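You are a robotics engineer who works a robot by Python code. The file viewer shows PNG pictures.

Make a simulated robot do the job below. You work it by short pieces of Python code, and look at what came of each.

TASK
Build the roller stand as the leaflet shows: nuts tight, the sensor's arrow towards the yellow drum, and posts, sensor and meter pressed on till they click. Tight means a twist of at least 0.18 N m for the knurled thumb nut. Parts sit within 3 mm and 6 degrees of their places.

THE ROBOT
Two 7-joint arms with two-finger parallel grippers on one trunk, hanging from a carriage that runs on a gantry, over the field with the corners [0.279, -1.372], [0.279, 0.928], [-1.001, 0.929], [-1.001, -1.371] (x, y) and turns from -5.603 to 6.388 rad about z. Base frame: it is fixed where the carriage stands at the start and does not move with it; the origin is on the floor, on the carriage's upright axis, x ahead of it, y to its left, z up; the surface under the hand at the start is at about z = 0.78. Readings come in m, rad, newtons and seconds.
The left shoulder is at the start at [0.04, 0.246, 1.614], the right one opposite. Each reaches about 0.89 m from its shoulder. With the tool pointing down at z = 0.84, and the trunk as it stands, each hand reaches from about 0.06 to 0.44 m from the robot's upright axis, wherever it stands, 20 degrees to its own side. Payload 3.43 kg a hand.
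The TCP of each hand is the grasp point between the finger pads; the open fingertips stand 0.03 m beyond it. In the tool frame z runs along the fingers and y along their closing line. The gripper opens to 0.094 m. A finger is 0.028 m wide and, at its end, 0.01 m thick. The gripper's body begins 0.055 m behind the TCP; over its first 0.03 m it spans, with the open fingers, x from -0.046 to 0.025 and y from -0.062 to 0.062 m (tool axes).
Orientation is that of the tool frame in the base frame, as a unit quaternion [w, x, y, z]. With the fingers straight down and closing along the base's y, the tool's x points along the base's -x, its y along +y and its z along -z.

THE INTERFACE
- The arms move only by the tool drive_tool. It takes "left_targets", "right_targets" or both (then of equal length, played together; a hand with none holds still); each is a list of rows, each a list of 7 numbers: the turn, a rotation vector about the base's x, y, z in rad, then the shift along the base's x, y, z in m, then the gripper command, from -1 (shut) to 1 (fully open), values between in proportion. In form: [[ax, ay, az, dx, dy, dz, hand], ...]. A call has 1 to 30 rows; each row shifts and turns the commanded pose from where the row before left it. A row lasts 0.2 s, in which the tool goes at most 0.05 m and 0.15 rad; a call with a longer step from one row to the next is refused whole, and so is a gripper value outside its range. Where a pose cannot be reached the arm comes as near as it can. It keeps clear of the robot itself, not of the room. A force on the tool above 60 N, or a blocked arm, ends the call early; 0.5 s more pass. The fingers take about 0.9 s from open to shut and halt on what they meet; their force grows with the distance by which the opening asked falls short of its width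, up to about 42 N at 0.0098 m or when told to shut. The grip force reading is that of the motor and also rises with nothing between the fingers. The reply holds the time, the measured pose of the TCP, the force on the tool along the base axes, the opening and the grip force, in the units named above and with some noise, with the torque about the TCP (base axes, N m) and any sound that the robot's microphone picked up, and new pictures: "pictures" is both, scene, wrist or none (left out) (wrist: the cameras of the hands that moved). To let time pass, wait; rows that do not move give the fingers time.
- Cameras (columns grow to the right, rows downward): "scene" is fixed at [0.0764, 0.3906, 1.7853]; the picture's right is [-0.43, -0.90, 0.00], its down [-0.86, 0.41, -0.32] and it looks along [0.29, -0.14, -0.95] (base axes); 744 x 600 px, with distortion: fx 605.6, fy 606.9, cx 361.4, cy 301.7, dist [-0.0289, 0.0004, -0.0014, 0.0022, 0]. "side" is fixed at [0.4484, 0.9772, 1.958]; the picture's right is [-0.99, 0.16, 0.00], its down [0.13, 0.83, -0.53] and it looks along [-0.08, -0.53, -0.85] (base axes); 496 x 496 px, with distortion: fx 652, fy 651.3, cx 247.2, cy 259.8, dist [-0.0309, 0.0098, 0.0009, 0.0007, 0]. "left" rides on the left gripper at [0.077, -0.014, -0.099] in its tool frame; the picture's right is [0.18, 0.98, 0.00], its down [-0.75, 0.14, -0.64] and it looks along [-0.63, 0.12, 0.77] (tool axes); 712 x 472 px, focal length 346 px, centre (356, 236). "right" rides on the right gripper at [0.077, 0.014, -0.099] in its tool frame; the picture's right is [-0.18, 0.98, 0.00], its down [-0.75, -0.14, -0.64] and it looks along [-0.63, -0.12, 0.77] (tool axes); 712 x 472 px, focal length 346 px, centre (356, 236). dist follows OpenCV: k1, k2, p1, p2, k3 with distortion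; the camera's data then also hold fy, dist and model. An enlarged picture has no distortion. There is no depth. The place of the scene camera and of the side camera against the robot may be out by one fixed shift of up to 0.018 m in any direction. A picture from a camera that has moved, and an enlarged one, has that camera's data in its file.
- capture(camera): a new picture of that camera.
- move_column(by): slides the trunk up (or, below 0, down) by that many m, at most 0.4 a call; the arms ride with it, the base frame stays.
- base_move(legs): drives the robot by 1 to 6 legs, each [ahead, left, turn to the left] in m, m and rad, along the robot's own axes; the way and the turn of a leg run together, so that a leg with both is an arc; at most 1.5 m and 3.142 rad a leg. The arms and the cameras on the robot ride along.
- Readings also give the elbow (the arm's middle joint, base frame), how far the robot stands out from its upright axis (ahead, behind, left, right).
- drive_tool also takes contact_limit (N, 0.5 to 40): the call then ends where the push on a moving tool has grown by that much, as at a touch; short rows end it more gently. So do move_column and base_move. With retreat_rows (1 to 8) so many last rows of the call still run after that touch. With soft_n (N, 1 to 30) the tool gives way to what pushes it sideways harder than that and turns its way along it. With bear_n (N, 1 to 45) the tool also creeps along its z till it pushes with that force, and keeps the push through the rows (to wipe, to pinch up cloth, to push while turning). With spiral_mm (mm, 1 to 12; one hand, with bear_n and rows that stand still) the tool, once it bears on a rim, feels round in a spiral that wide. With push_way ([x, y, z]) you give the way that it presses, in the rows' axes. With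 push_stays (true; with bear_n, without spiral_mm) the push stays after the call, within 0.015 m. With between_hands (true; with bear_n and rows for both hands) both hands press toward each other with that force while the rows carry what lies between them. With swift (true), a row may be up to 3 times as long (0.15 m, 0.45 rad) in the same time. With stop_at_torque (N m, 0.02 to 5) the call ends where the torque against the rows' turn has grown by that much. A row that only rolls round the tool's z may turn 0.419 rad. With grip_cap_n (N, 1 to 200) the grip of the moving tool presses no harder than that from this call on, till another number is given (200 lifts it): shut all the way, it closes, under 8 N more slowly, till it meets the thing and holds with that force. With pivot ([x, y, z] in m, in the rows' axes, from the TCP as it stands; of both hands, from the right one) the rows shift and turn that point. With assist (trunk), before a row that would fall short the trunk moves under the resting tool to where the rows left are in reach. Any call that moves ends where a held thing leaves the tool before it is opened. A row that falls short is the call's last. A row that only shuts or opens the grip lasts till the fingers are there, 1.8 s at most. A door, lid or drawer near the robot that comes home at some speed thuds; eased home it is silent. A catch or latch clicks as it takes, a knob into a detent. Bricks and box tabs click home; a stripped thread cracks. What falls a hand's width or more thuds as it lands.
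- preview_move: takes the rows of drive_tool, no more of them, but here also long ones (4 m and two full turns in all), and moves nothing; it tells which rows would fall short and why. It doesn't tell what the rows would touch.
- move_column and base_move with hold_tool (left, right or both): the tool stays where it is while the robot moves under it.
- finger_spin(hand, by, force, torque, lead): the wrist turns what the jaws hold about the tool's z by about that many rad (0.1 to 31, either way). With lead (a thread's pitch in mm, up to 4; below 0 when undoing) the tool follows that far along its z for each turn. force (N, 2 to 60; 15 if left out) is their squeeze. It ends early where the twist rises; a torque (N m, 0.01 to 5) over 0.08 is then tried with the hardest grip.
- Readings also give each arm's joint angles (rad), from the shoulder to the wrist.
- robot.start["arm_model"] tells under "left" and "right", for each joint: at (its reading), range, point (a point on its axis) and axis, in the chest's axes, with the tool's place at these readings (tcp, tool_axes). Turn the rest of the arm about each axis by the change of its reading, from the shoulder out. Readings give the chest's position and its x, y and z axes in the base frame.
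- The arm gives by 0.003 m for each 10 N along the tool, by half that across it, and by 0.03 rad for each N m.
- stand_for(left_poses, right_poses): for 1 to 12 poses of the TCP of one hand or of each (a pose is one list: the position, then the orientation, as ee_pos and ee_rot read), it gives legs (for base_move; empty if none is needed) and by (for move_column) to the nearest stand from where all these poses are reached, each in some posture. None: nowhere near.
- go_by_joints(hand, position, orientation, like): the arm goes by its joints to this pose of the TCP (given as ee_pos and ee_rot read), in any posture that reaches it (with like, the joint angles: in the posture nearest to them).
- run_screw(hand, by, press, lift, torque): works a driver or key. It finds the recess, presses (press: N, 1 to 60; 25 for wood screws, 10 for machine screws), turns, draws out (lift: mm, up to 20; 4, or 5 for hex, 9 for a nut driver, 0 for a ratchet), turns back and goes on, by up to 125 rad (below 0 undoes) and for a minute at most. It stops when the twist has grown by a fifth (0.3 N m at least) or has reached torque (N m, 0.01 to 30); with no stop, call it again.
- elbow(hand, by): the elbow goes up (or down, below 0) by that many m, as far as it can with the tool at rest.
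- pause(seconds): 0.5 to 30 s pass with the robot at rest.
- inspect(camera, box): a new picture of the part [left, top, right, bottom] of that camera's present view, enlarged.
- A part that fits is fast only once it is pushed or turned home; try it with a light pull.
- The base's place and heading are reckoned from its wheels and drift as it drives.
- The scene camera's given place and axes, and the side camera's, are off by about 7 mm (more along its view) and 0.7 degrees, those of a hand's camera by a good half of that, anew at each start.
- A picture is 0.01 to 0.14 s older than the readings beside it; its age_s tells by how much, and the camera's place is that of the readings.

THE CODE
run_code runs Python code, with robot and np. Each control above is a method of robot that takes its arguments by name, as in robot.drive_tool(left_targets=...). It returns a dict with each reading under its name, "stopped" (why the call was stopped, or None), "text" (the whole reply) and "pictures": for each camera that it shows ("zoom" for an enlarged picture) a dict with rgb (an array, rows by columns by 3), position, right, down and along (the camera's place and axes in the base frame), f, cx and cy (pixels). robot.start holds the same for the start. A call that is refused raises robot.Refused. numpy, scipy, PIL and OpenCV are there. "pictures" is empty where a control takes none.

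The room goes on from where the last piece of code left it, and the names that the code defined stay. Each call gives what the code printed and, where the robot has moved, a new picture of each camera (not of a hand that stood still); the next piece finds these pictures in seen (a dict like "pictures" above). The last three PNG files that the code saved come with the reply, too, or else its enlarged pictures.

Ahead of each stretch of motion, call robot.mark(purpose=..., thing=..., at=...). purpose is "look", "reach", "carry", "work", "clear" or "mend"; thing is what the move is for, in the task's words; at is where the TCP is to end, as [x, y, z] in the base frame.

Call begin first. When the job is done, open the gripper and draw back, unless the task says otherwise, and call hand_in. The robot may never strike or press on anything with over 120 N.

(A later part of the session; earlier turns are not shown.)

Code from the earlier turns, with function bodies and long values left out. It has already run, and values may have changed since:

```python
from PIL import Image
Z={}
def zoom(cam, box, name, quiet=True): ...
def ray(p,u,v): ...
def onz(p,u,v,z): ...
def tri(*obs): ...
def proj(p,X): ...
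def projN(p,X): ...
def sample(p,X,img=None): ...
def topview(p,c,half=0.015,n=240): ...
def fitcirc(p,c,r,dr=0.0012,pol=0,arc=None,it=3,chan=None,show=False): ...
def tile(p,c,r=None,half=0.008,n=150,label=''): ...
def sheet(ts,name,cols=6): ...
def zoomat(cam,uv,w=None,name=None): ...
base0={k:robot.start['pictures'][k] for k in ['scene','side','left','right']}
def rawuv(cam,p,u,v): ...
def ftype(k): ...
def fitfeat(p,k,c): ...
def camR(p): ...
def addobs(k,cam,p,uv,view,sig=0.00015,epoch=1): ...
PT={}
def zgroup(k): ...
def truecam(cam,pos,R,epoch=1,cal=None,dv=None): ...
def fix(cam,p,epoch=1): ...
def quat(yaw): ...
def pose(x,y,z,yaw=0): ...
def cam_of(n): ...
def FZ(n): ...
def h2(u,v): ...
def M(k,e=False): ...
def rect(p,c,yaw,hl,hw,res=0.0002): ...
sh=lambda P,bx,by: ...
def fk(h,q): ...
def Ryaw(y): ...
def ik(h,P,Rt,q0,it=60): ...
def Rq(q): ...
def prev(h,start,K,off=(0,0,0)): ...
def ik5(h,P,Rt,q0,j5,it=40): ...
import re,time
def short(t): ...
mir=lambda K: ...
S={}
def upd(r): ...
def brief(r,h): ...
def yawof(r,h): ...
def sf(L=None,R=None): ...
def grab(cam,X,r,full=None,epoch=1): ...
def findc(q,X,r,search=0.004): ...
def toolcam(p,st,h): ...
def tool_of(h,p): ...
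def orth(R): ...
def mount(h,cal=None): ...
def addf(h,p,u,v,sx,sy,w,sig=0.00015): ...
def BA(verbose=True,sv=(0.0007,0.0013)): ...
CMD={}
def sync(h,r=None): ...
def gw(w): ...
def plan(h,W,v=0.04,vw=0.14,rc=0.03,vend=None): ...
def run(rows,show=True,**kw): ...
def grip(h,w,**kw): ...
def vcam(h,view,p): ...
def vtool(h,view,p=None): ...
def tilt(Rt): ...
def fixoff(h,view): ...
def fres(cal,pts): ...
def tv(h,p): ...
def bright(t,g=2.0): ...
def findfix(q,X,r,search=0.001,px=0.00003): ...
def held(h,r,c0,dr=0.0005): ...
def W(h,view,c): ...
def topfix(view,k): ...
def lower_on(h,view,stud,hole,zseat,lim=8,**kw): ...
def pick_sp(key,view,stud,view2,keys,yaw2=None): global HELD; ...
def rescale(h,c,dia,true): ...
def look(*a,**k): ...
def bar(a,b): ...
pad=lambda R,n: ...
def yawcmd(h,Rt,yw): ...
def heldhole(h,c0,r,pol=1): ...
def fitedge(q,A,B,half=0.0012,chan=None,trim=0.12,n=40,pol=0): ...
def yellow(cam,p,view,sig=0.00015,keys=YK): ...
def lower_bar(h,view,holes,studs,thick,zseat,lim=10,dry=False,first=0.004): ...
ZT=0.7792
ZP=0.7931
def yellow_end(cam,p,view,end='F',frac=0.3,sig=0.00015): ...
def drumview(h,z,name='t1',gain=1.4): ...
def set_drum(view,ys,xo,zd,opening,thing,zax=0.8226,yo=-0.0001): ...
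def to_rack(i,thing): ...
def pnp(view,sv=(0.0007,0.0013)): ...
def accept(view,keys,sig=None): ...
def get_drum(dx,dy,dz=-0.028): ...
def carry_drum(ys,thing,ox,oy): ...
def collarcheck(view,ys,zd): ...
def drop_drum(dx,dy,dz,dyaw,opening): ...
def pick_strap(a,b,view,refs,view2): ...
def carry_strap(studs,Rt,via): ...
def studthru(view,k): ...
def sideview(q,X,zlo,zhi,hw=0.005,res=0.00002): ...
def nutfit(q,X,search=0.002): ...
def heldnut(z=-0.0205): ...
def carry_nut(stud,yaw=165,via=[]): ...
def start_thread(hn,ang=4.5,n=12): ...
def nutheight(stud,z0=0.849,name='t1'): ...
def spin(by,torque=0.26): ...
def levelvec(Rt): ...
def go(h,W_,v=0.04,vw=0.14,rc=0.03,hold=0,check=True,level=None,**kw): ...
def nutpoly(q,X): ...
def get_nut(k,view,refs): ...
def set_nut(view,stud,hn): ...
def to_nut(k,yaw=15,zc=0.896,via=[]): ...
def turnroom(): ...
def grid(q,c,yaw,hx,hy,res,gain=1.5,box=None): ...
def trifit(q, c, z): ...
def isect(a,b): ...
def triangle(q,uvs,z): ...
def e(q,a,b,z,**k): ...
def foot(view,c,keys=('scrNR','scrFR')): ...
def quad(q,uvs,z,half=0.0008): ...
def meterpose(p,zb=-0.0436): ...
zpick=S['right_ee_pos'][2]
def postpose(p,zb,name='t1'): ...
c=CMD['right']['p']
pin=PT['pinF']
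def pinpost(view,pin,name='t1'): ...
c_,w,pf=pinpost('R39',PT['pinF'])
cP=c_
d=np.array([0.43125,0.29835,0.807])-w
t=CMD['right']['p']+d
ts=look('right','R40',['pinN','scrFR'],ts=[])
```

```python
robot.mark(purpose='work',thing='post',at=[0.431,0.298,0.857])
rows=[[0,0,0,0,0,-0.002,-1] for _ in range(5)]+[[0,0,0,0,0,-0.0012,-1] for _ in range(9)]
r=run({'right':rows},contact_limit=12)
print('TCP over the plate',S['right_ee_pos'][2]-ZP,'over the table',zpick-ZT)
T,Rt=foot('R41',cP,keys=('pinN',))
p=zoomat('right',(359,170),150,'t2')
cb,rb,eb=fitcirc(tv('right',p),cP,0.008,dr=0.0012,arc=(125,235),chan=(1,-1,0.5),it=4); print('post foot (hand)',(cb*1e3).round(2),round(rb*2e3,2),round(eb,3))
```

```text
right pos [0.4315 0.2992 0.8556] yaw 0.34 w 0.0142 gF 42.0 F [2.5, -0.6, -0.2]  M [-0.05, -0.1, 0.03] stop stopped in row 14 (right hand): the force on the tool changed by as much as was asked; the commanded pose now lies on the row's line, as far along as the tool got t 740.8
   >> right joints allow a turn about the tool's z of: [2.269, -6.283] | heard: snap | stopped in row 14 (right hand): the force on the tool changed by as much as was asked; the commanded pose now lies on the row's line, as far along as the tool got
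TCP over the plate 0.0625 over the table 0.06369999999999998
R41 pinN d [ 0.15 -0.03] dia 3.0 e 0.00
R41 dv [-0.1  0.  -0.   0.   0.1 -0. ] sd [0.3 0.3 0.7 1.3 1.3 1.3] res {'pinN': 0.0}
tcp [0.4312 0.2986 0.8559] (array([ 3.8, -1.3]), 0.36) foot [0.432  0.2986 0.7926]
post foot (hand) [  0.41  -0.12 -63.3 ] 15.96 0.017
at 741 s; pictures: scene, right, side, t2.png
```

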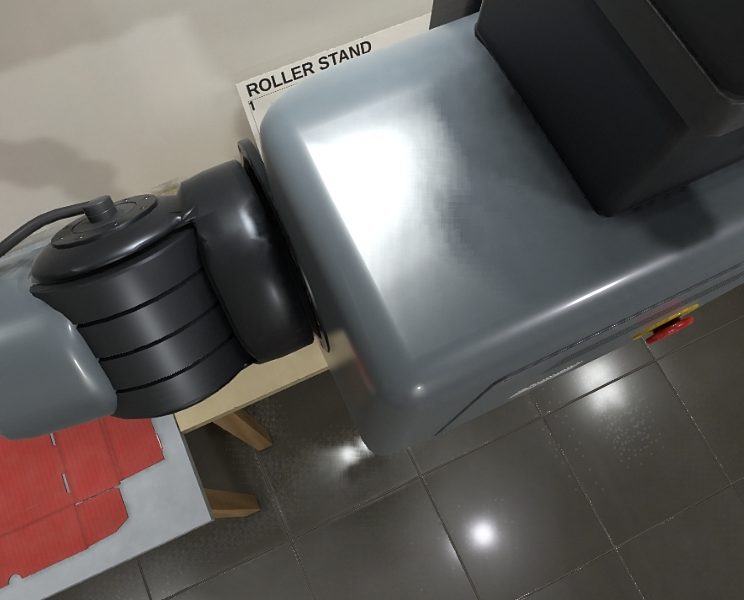

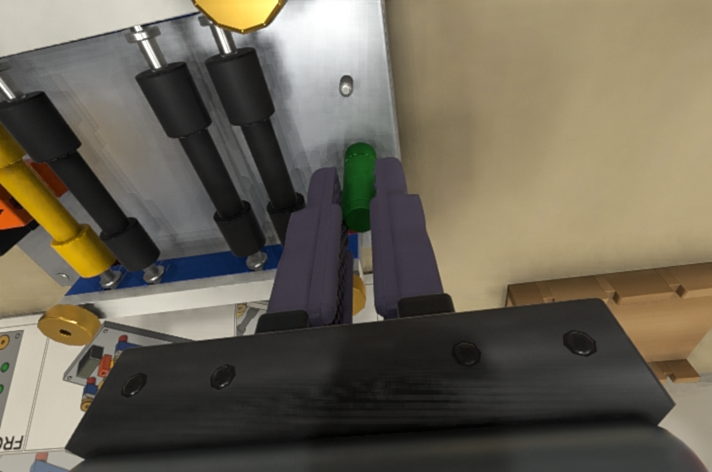

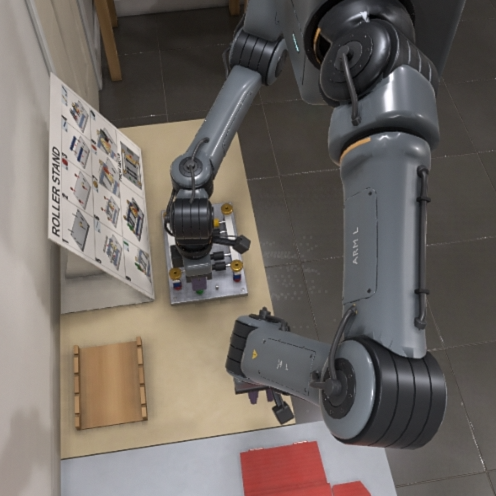

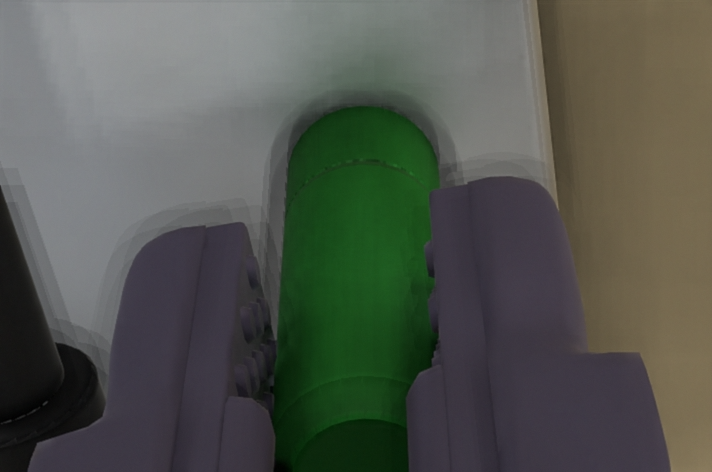

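```python
z0=S['right_ee_pos'][2]
r=run({'right':[[0,0,0,0,0,0.0006,-1] for _ in range(5)]},contact_limit=3.5)
held=bool(r['stopped']) and S['right_ee_pos'][2]-z0<0.0008
print('held',held)
if held:
    robot.mark(purpose='clear',thing='post',at=[0.431,0.298,0.90])
    r=grip('right',0.021)
    c=CMD['right']['p']; P2=M('post2')
    robot.mark(purpose='reach',thing='post',at=[float(P2[0]),float(P2[1]),0.873])
    r=go('right',[(c[0],c[1],0.903,None,None),(0.39,0.09,0.903,0,0.026),(P2[0]+0.002,P2[1]+0.012,0.892,0,0.030),(P2[0],P2[1],0.873,0,0.030)],v=0.045,rc=0.018)
    time.sleep(0.5)
    p=zoomat('right',(361,160),150,'r42_post')
    p=zoomat('side',proj(fix('side',base0['side']),[0.4137,0.298,0.82]),70,'t3')
```

```text
right pos [0.4314 0.2992 0.8556] yaw 0.34 w 0.0142 gF 42.1 F [3.5, 1.1, -0.8]  M [-0.03, -0.13, 0.08] stop stopped in row 2 (right hand): the force on the tool changed by as much as was asked; the commanded pose now lies on the row's line, as far along as the tool got t 741.6
   >> right joints allow a turn about the tool's z of: [2.269, -6.283] | stopped in row 2 (right hand): the force on the tool changed by as much as was asked; the commanded pose now lies on the row's line, as far along as the tool got
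held True
right pos [0.43   0.297  0.8567] yaw 0.00 w 0.0213 gF 0.1 F [0.0, 0.3, 0.2] [1.42, 0.45, -0.24] M [0.01, 0.0, -0.05] stop None t 742.6
   >> right joints allow a turn about the tool's z of: [2.269, -6.283]
right pos [ 0.3187 -0.1715  0.8727] yaw -0.23 w 0.0303 gF 0.1 F [-0.5, 0.3, 0.3]  M [0.01, 0.02, 0.02] stop None t 745.8
   >> right joints allow a turn about the tool's z of: [1.222, -4.712]
at 746 s; pictures: scene, right, side, r42_post.png, t3.png
```

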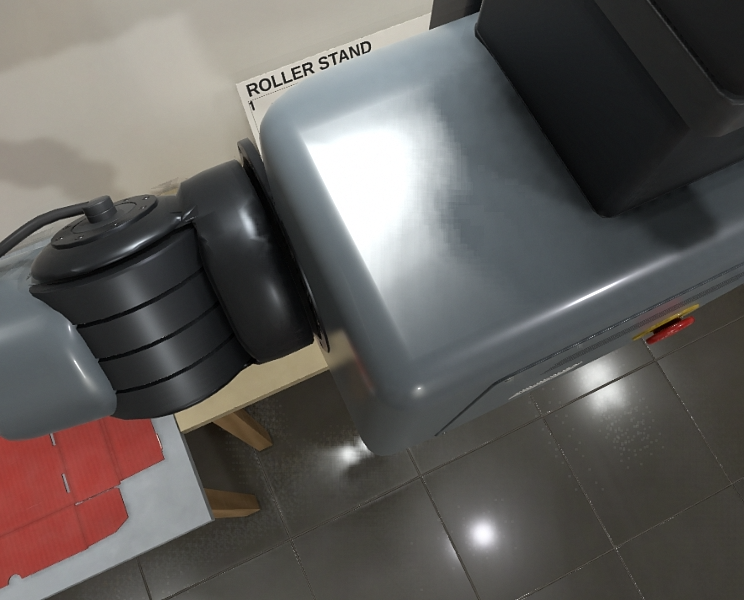

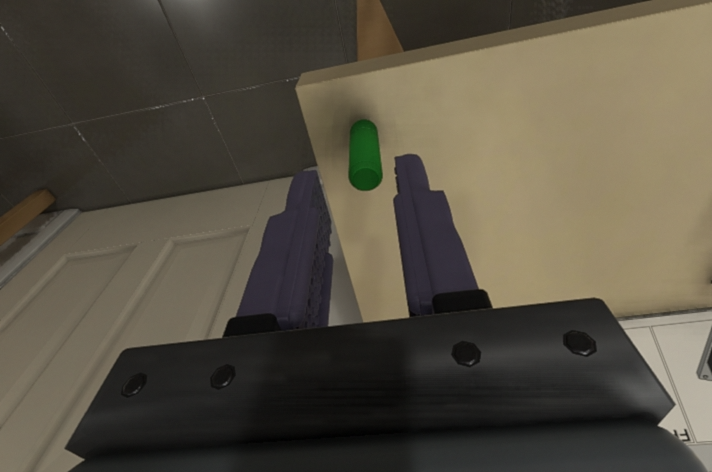

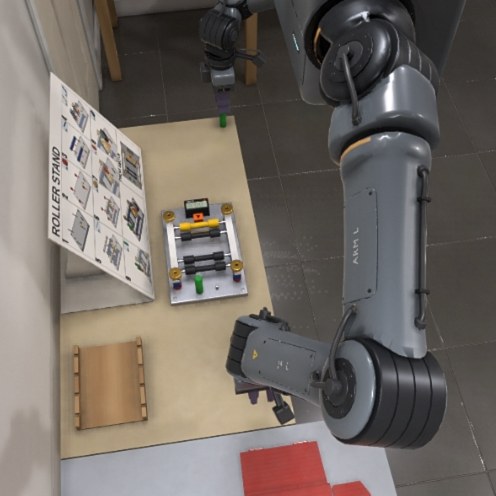

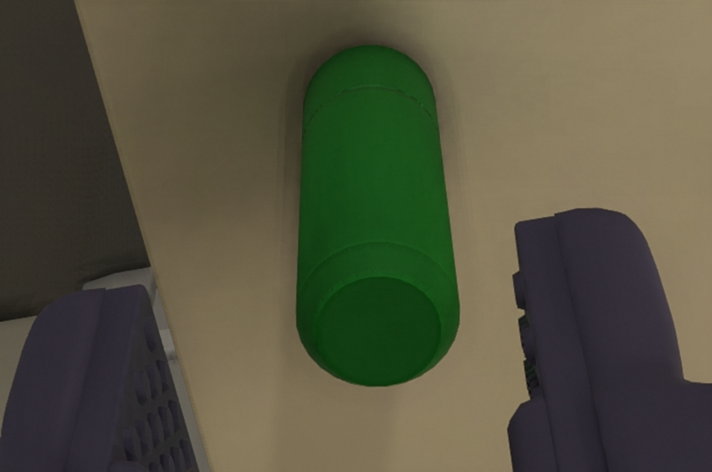

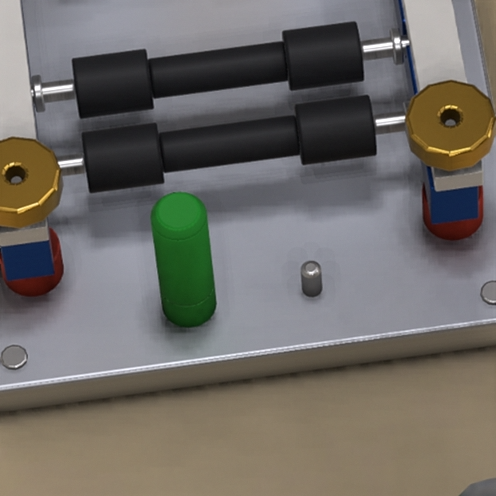

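```python
qh=tv('right',Z['r42_post']); zb=ZT-(S['right_ee_pos'][2]-0.0004)
cb,rb,eb=fitcirc(qh,[0.0005,0.002,zb],0.008,dr=0.002,arc=(115,245),chan=(1,-1,0.5),it=4); print('foot',cb*1e3,rb*2e3,eb)
ct,rt,et=fitcirc(qh,onz(qh,378,331,zb+0.0528),0.006,dr=0.0008,it=4); print('top',ct*1e3,rt*2e3,et)
assert abs(rb-0.008)<0.0003 and np.linalg.norm(cb[:2]-ct[:2])<0.001
m=(cb+ct)/2
t=CMD['right']['p']+[m[0],m[1],-0.030]
robot.mark(purpose='reach',thing='post',at=[float(x) for x in t])
r=go('right',[(t[0],t[1],t[2]+0.02,None,0.028),(*t,None,0.025)],v=0.02,rc=0.005,contact_limit=5)
if not r['stopped']:
    r=grip('right',-1,grip_cap_n=40)
time.sleep(0.4)
p=zoomat('right',(361,190),150,'r43_post')
zpick=S['right_ee_pos'][2]
cb,rb,eb=fitcirc(tv('right',p),[0,0,ZT-zpick+0.0004],0.008,dr=0.002,arc=(125,235),chan=(1,-1,0.5),it=4); print('post foot (hand)',(cb*1e3).round(2),round(rb*2e3,2),round(eb,3))
```

```text
foot [  0.7802   1.8505 -93.1   ] 15.820885332202401 0.014302594693566852
top [  0.5334   2.1459 -40.3   ] 12.008768623217012 0.04964110230048406
right pos [ 0.3206 -0.1715  0.8445] yaw -0.46 w 0.0254 gF 0.1 F [-0.7, 0.7, -0.3]  M [-0.02, 0.04, 0.02] stop None t 747.7
   >> right joints allow a turn about the tool's z of: [1.396, -4.712]
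right pos [ 0.3206 -0.1714  0.8445] yaw -0.46 w 0.0146 gF 41.7 F [0.1, -0.5, 0.1] [0.08, 0.03, -0.27] M [0.0, -0.02, 0.03] stop None t 748.5
   >> right joints allow a turn about the tool's z of: [1.396, -4.712]
post foot (hand) [  0.06  -0.67 -64.9 ] 16.04 0.015
at 749 s; pictures: scene, right, side, r43_post.png
```

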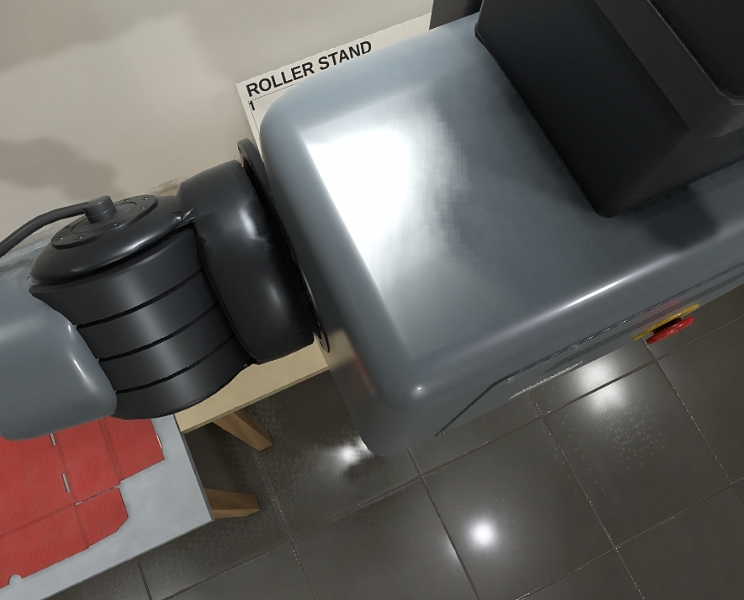

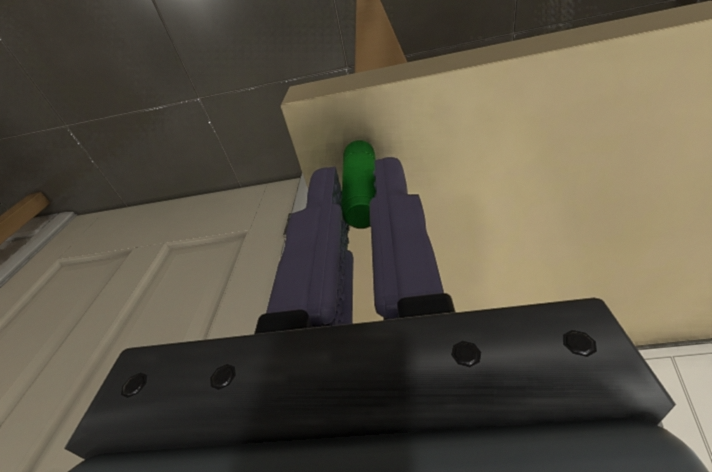

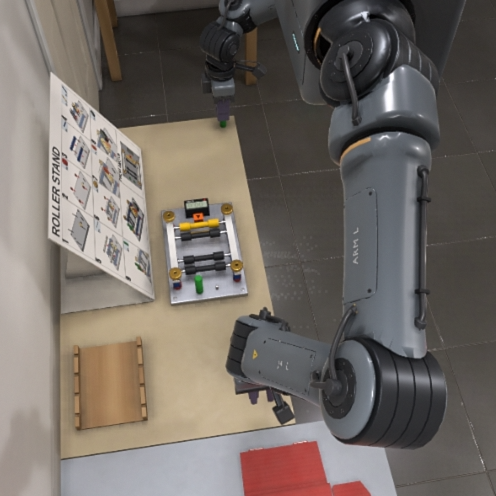

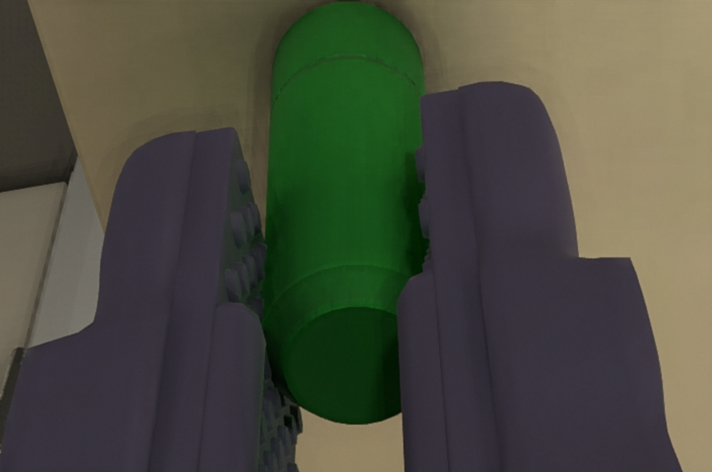

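```python
c=CMD['right']['p']; cP=np.array([0.0001,-0.0003,-0.0647]); pin=PT['pinN']
robot.mark(purpose='carry',thing='post',at=[float(pin[0]),float(pin[1]),0.858])
r=go('right',[(c[0],c[1],0.890,None,None),(0.390,0.07,0.927,0,None),(pin[0]-0.0007,pin[1]-0.0004,0.927,0,None),(pin[0]-0.0007,pin[1]-0.0004,0.885,0,None)],v=0.042,rc=0.025)
ts=look('right','R44',['scrNL','scrFL','pinN','scrNR','scrFR'],ts=[])
sheet(ts,'t3',len(ts))
p=zoomat('right',(361,150),150,'r44_post')
```

```text
right pos [0.3928 0.2969 0.8858] yaw -0.46 w 0.0146 gF 42.1 F [-0.5, 0.2, -0.7]  M [0.03, -0.01, -0.02] stop None t 751.9
   >> right joints allow a turn about the tool's z of: [2.967, -6.283]
R44 scrNL d [0.82 0.96] dia 7.8 e 0.03
R44 scrFL d [-0.44  0.6 ] dia 7.8 e 0.22
R44 scrFR d [-0.4   2.38] dia 8.2 e 0.15
R44 pinN d [-0.06  1.84] dia 3.0 e 0.00
at 752 s; pictures: scene, right, side, t3.png, r44_post.png
```

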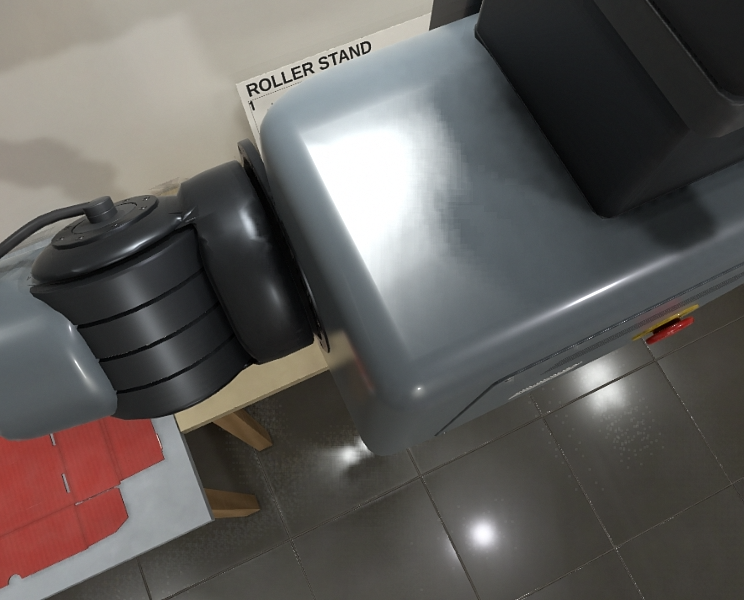

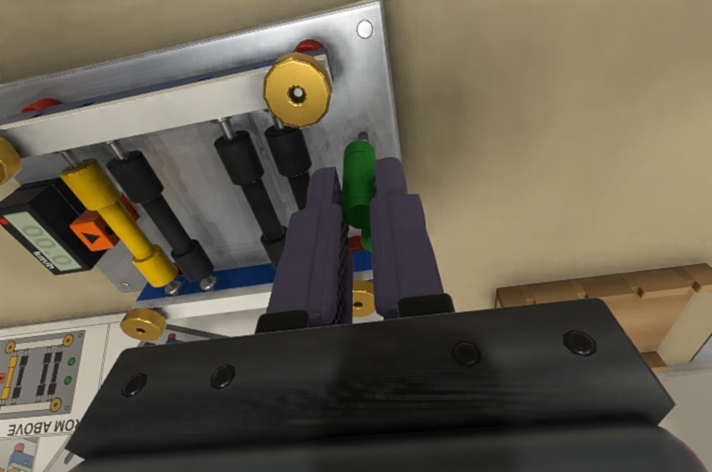

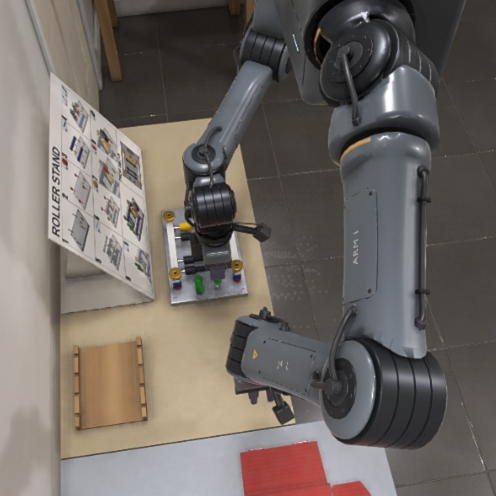

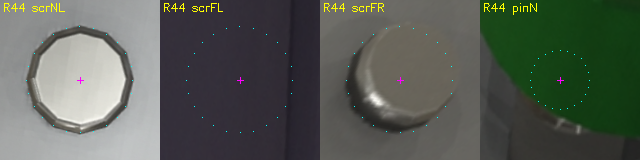

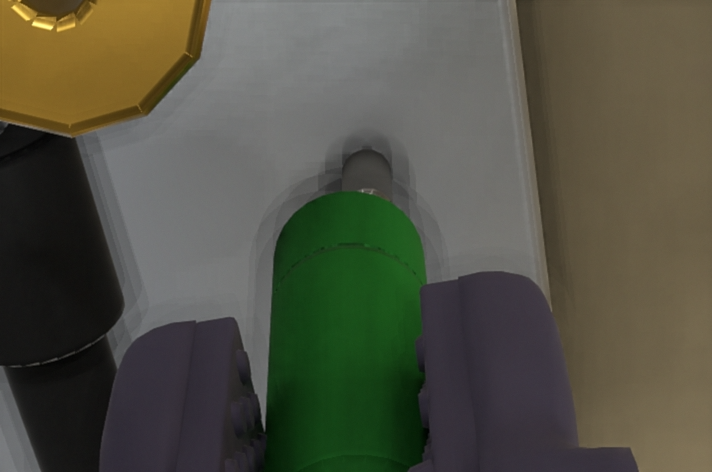

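```python
accept('R44',['scrNL','scrFR']); pnp('R44'); T,Rt=fixoff('right','R44')
c_,w,pf=pinpost('R44',PT['pinN'])
cP=c_
assert np.linalg.norm(pf[:2]-PT['pinN'][:2])<0.0008
d=np.r_[(pf[:2]+PT['pinN'][:2])/2,0.807]-w; print(d*1e3)
t=CMD['right']['p']+d
r=go('right',[(*t,None,None)],v=0.008)
ts=look('right','R45',['scrNL','scrFR'],ts=[]); sheet(ts,'t3',len(ts))
accept('R45',['scrNL','scrFR']); pnp('R45'); T,Rt=fixoff('right','R45'); print('foot',W('right','R45',cP))
p=zoomat('right',(359,150),118,'t2')
```

```text
R44 dv [-0.8 -0.7  0.8 -1.2 -0.1  0.1] sd [0.3 0.3 0.4 1.2 1.2 0.9] res {'scrNL': 0.6, 'scrFR': 0.6}
true tcp [0.3931 0.2971 0.8846] tilt mrad, yaw [ 3.  -0.3] -0.38 off mm [-1.36 -0.9  -0.36]
post foot (hand) [ -0.04  -0.51 -64.7 ] 16.01 0.016
pin foot [395.41 298.3  793.1 ] 5.99 0.018 near+3 395.41
post foot (world) [393.23 296.56 819.94]
[  2.094    1.7787 -12.9445]
right pos [0.3956 0.2983 0.8725] yaw -0.46 w 0.0146 gF 42.4 F [-0.2, 0.2, -0.5]  M [0.02, 0.01, 0.02] stop None t 752.7
   >> right joints allow a turn about the tool's z of: [2.793, -6.283]
R45 scrNL d [0.79 0.39] dia 7.9 e 0.03
R45 scrFR d [ 1.51 -0.07] dia 8.7 e 0.17
R45 dv [-0.7 -0.4 -0.3  0.   0.6 -0.8] sd [0.3 0.3 0.4 1.2 1.2 0.9] res {'scrNL': 0.1, 'scrFR': 0.5}
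true tcp [0.3943 0.2983 0.8718] tilt mrad, yaw [3.6 1.5] -0.38 off mm [-2.22 -1.44 -0.22]
foot [0.3945 0.2979 0.8071]
at 753 s; pictures: scene, right, side, t1.png, t3.png, t2.png
```

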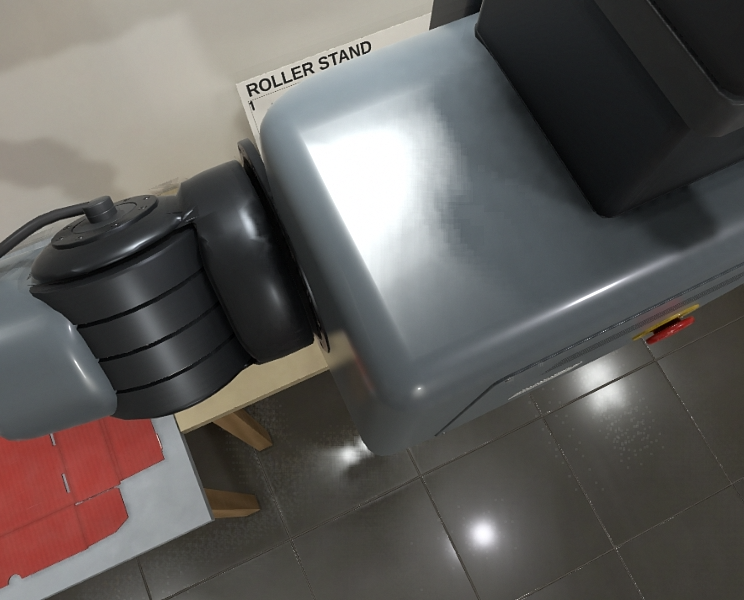

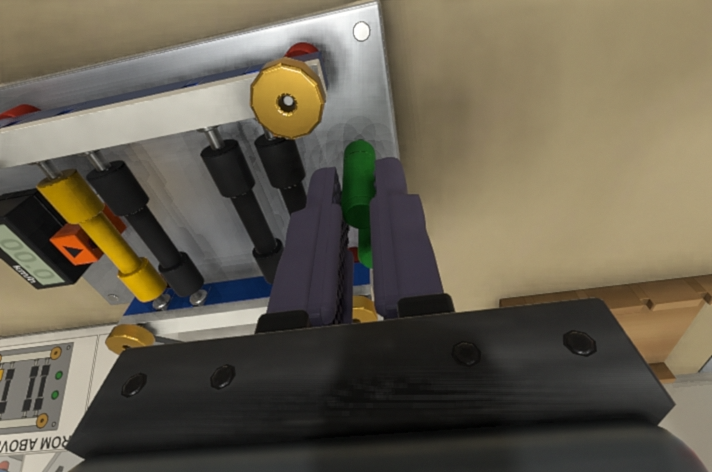

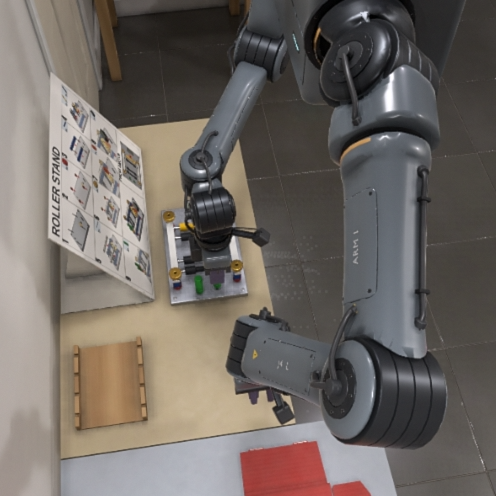

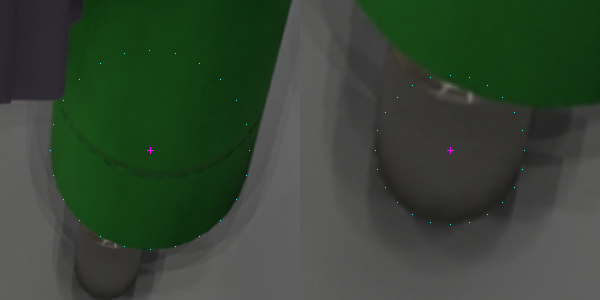

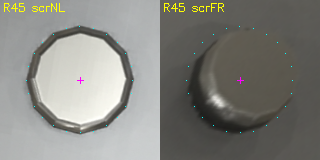

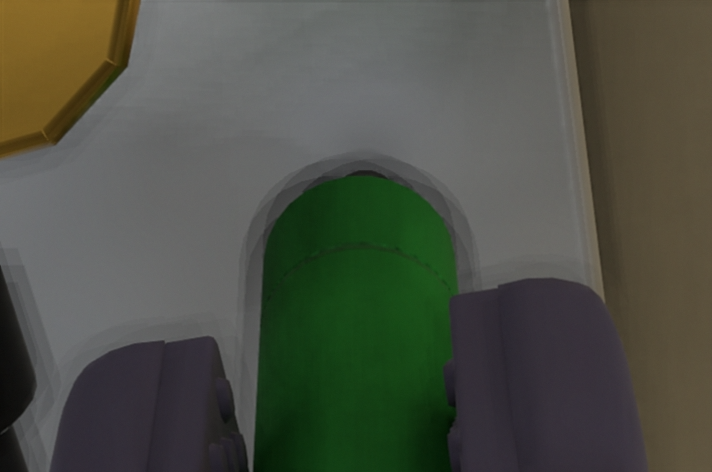

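```python
robot.mark(purpose='work',thing='post',at=[0.3953,0.2985,0.858])
rows=[[0,0,0,0.0007,0.0003,-0.0015,-1]]+[[0,0,0,0,0,-0.002,-1] for _ in range(4)]+[[0,0,0,0,0,-0.0012,-1] for _ in range(10)]
r=run({'right':rows},contact_limit=12)
print('TCP over the plate',S['right_ee_pos'][2]-ZP,'over the table',zpick-ZT)
T,Rt=foot('R46',cP,keys=('scrNL',))
p=zoomat('right',(359,170),150,'t2')
cb,rb,eb=fitcirc(tv('right',p),cP,0.008,dr=0.0012,arc=(125,235),chan=(1,-1,0.5),it=4); print('post foot (hand)',(cb*1e3).round(2),round(rb*2e3,2),round(eb,3))
```

```text
right pos [0.396  0.2981 0.8583] yaw -0.46 w 0.0146 gF 41.9 F [0.4, -0.2, 0.0]  M [-0.01, -0.02, 0.03] stop stopped in row 14 (right hand): the force on the tool changed by as much as was asked; the commanded pose now lies on the row's line, as far along as the tool got t 756.0
   >> right joints allow a turn about the tool's z of: [2.793, -6.283] | heard: snap | stopped in row 14 (right hand): the force on the tool changed by as much as was asked; the commanded pose now lies on the row's line, as far along as the tool got
TCP over the plate 0.06519999999999992 over the table 0.06530000000000002
R46 scrNL d [1.1  0.07] dia 7.9 e 0.03
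R46 dv [-0.9 -0.1 -0.1 -0.   0.5 -0. ] sd [0.3 0.3 0.7 1.3 1.2 1.3] res {'scrNL': 0.4}
tcp [0.3958 0.2984 0.8581] (array([0.5, 1.3]), -0.34) foot [0.3957 0.298  0.7934]
post foot (hand) [ -0.05  -0.26 -64.7 ] 16.0 0.018
at 756 s; pictures: scene, right, side, t2.png
```

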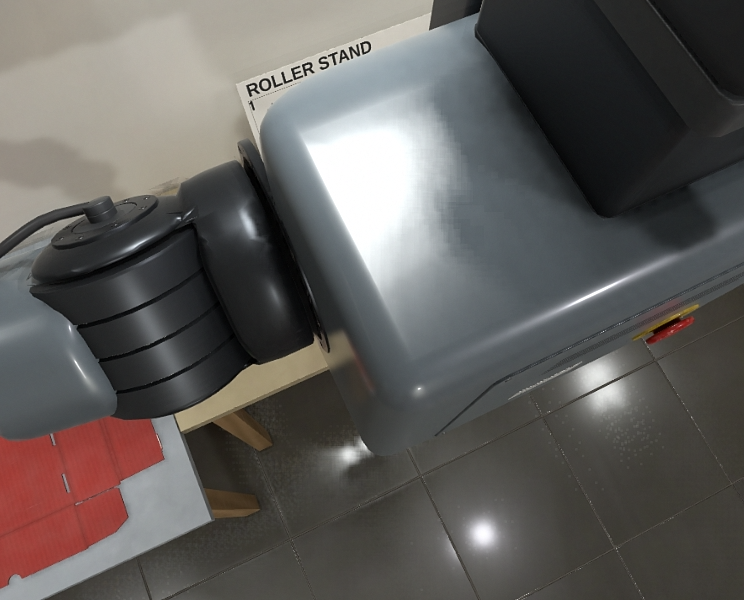

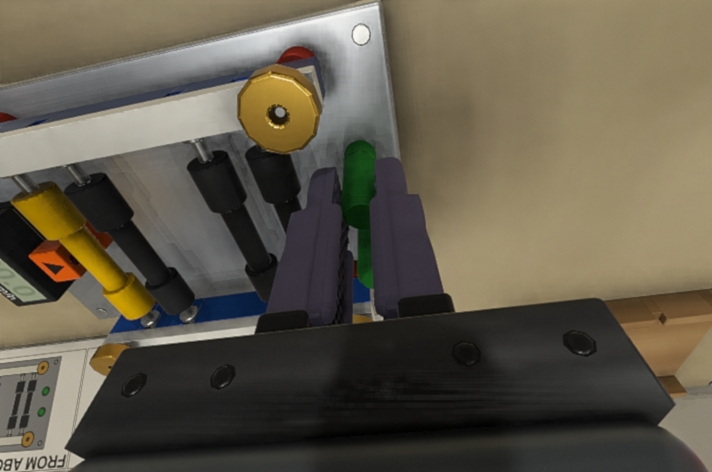

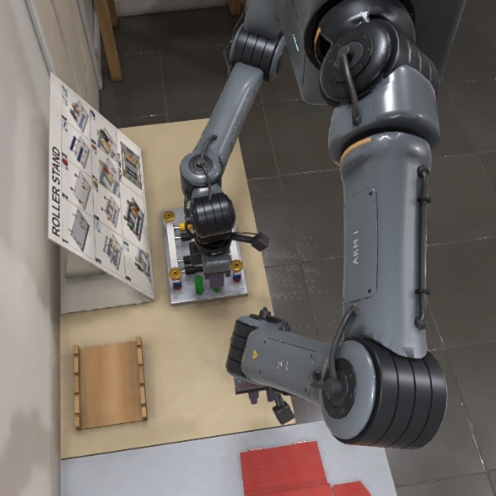

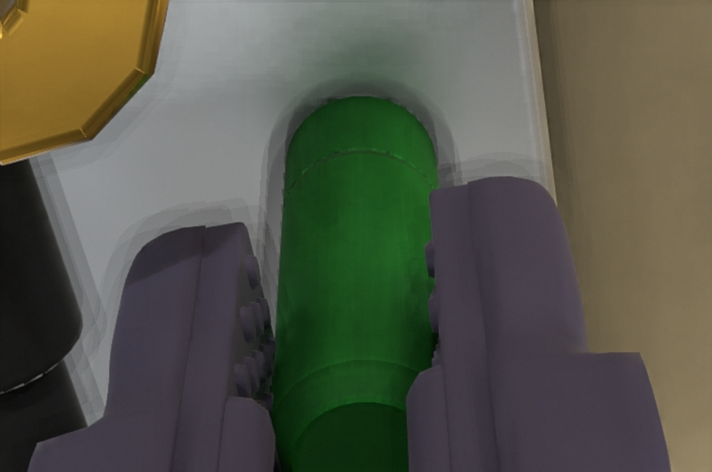

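```python
z0=S['right_ee_pos'][2]
r=run({'right':[[0,0,0,0,0,0.0006,-1] for _ in range(5)]},contact_limit=3.5)
held=bool(r['stopped']) and S['right_ee_pos'][2]-z0<0.0008
print('held',held)
if held:
    robot.mark(purpose='clear',thing='post',at=[0.32,0.13,0.99])
    r=grip('right',0.021)
    c=CMD['right']['p']
    rows=plan('right',[(c[0],c[1],0.915,None,None),(0.32,0.13,0.99,0,0.0942)],0.04,0.14,0.02)
    lrows=[[0.0]*6+[float(g)] for g in np.linspace(CMD['left']['g'],1,len(rows)+1)[1:]]
    t=robot.preview_move(right_targets=rows,left_targets=lrows)['text']; print(t)
    if 'every row is in reach' in t:
        r=run({'right':rows,'left':lrows},grip_cap_n=200)
    time.sleep(0.5)
    p=zoomat('side',proj(fix('side',base0['side']),[0.4137,0.2,0.81]),125,'t1')
    p=zoom('right',[290,110,650,350],'t2')
```

```text
right pos [0.396  0.2981 0.8583] yaw -0.46 w 0.0145 gF 42.0 F [0.4, -1.0, -0.3]  M [0.03, -0.03, 0.01] stop stopped in row 3 (right hand): the force on the tool changed by as much as was asked; the commanded pose now lies on the row's line, as far along as the tool got t 757.1
   >> right joints allow a turn about the tool's z of: [2.793, -6.283] | stopped in row 3 (right hand): the force on the tool changed by as much as was asked; the commanded pose now lies on the row's line, as far along as the tool got
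held True
right pos [0.3961 0.2981 0.8583] yaw -0.46 w 0.0214 gF 0.1 F [0.1, 0.8, 0.1] [0.05, -0.27, -0.18] M [0.01, -0.02, 0.05] stop None t 757.9
   >> right joints allow a turn about the tool's z of: [2.793, -6.283]
every row is in reach
right pos [0.32   0.1301 0.9911] yaw 0.11 w 0.0936 gF 0.2 F [0.0, -1.2, 0.7]  M [0.02, 0.02, 0.0] stop None t 759.9
left pos [0.3512 0.5705 0.9039] yaw -89.68 w 0.0942 gF 0.0 F [0.8, 0.0, -0.2]  M [-0.01, -0.03, 0.01] stop None t 759.9
   >> left joints allow a turn about the tool's z of: [3.491, -2.618] | right joints allow a turn about the tool's z of: [1.92, -1.047]
at 760 s; pictures: scene, right, left, side, t1.png, t2.png
```

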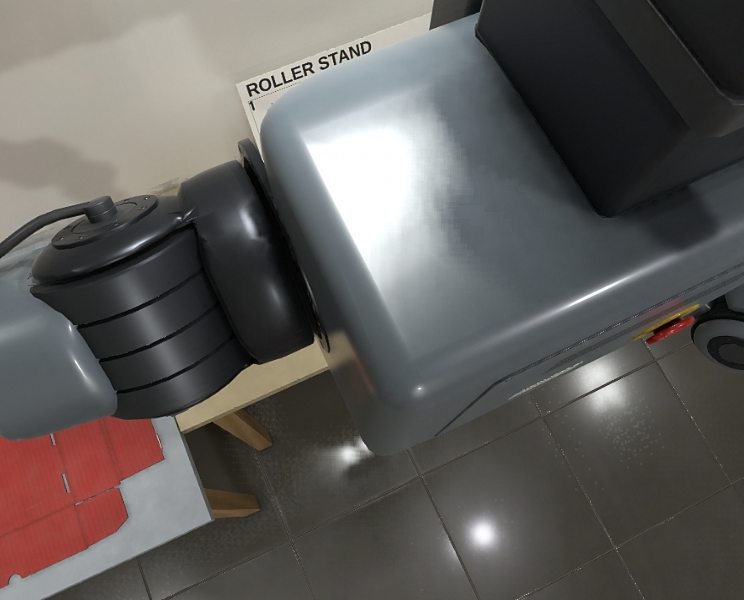

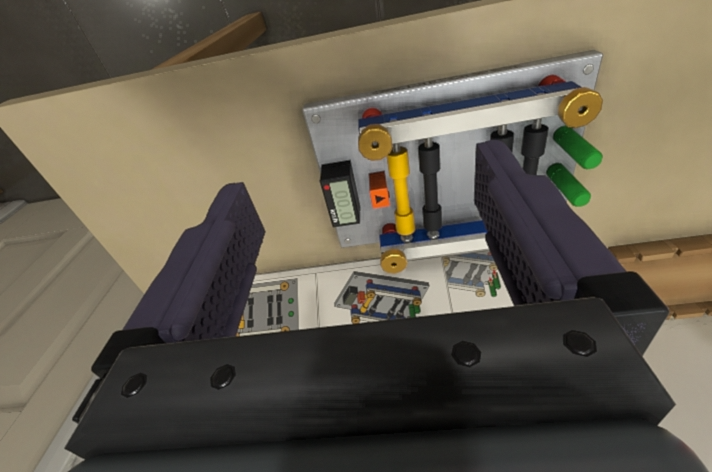

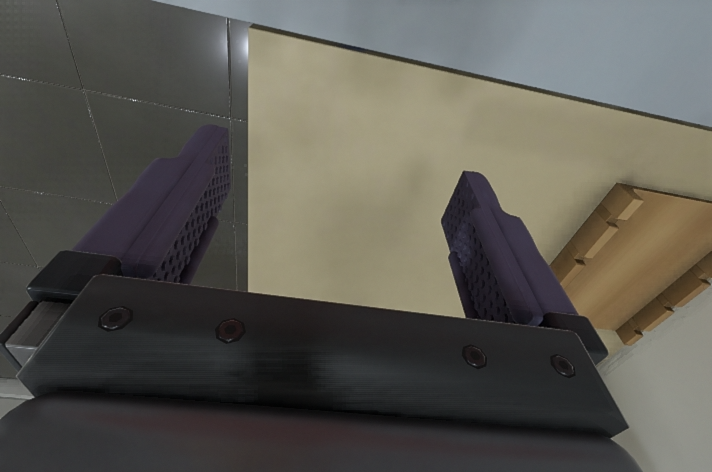

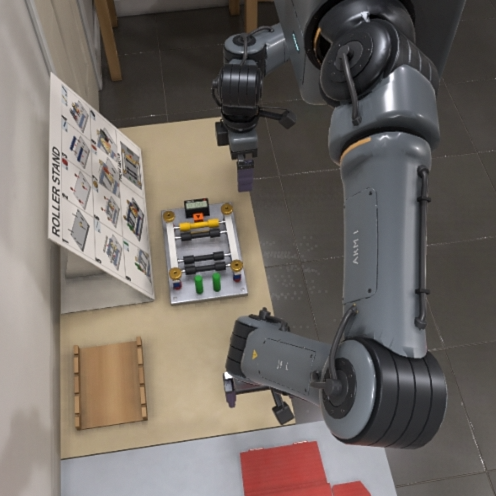

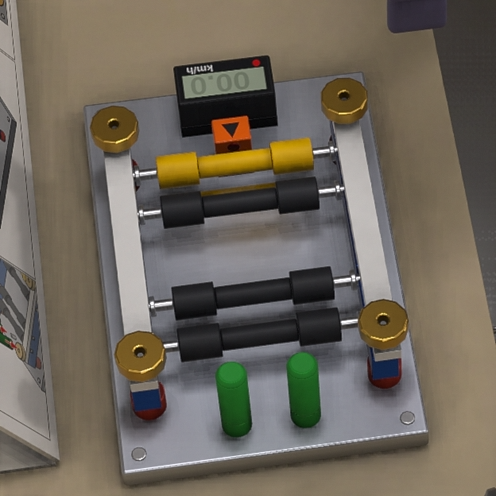

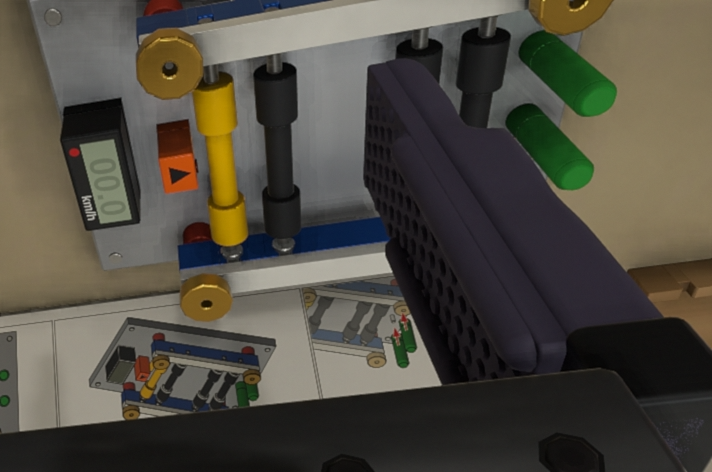

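```python
ts=[]
for s in['studFL','studFR','studNL','studNR']:
    t,p=nutheight(s); ts.append(t)
for k in['pinF','pinN']:
    X=np.r_[PT[k][:2],ZP+0.0528]; p=zoomat('side',proj(fix('side',base0['side']),X),60); q=fix('side',p)
    ts.append(tile(q,X,[0.006],half=0.02,n=250,label=k))
    p=zoomat('right',proj(fix('right',seen['right']),X),118); q=fix('right',p)
    ts.append(tile(q,X,[0.006],half=0.02,n=250,label=k+' hand'))
sheet(ts,'t1',4)
p=zoomat('side',proj(fix('side',base0['side']),[0.4137,0.2,0.81]),125); q=fix('side',p)
a=grid(q,[0.4137,0.2,0.824],0,0.09,0.135,0.0004,gain=1.2)
b=np.array(Image.fromarray(Z['sc_leaf']['rgb']).crop((480,295,680,450)).resize((582,451),Image.LANCZOS))
Image.fromarray(np.hstack([a[:451],b[:a.shape[0]]])).save('t2.png')
```

```text
studFL nut rim z 0.8480 (on the table: 0.7916) dia 24.5 -> base z 0.8356
studFR nut rim z 0.8478 (on the table: 0.7916) dia 24.6 -> base z 0.8354
studNL nut rim z 0.8482 (on the table: 0.7916) dia 24.5 -> base z 0.8358
studNR nut rim z 0.8479 (on the table: 0.7916) dia 24.7 -> base z 0.8355
at 760 s; pictures: t1.png, t2.png
```

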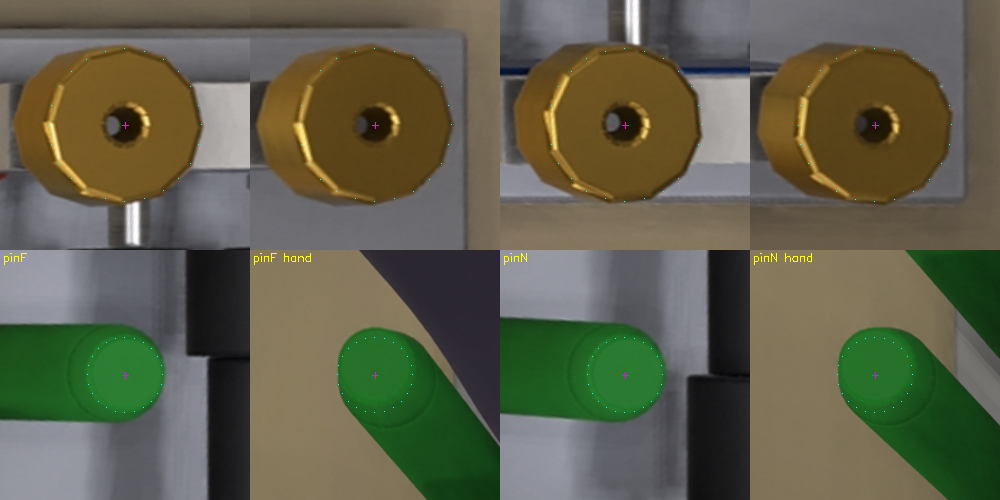

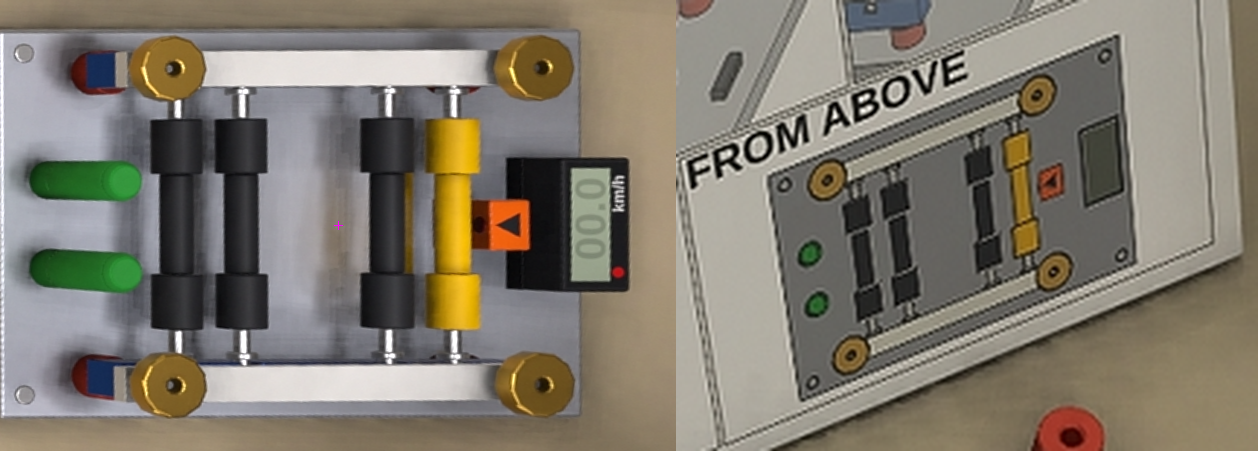

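Request:
hand_in()

```text
Handed in.
```

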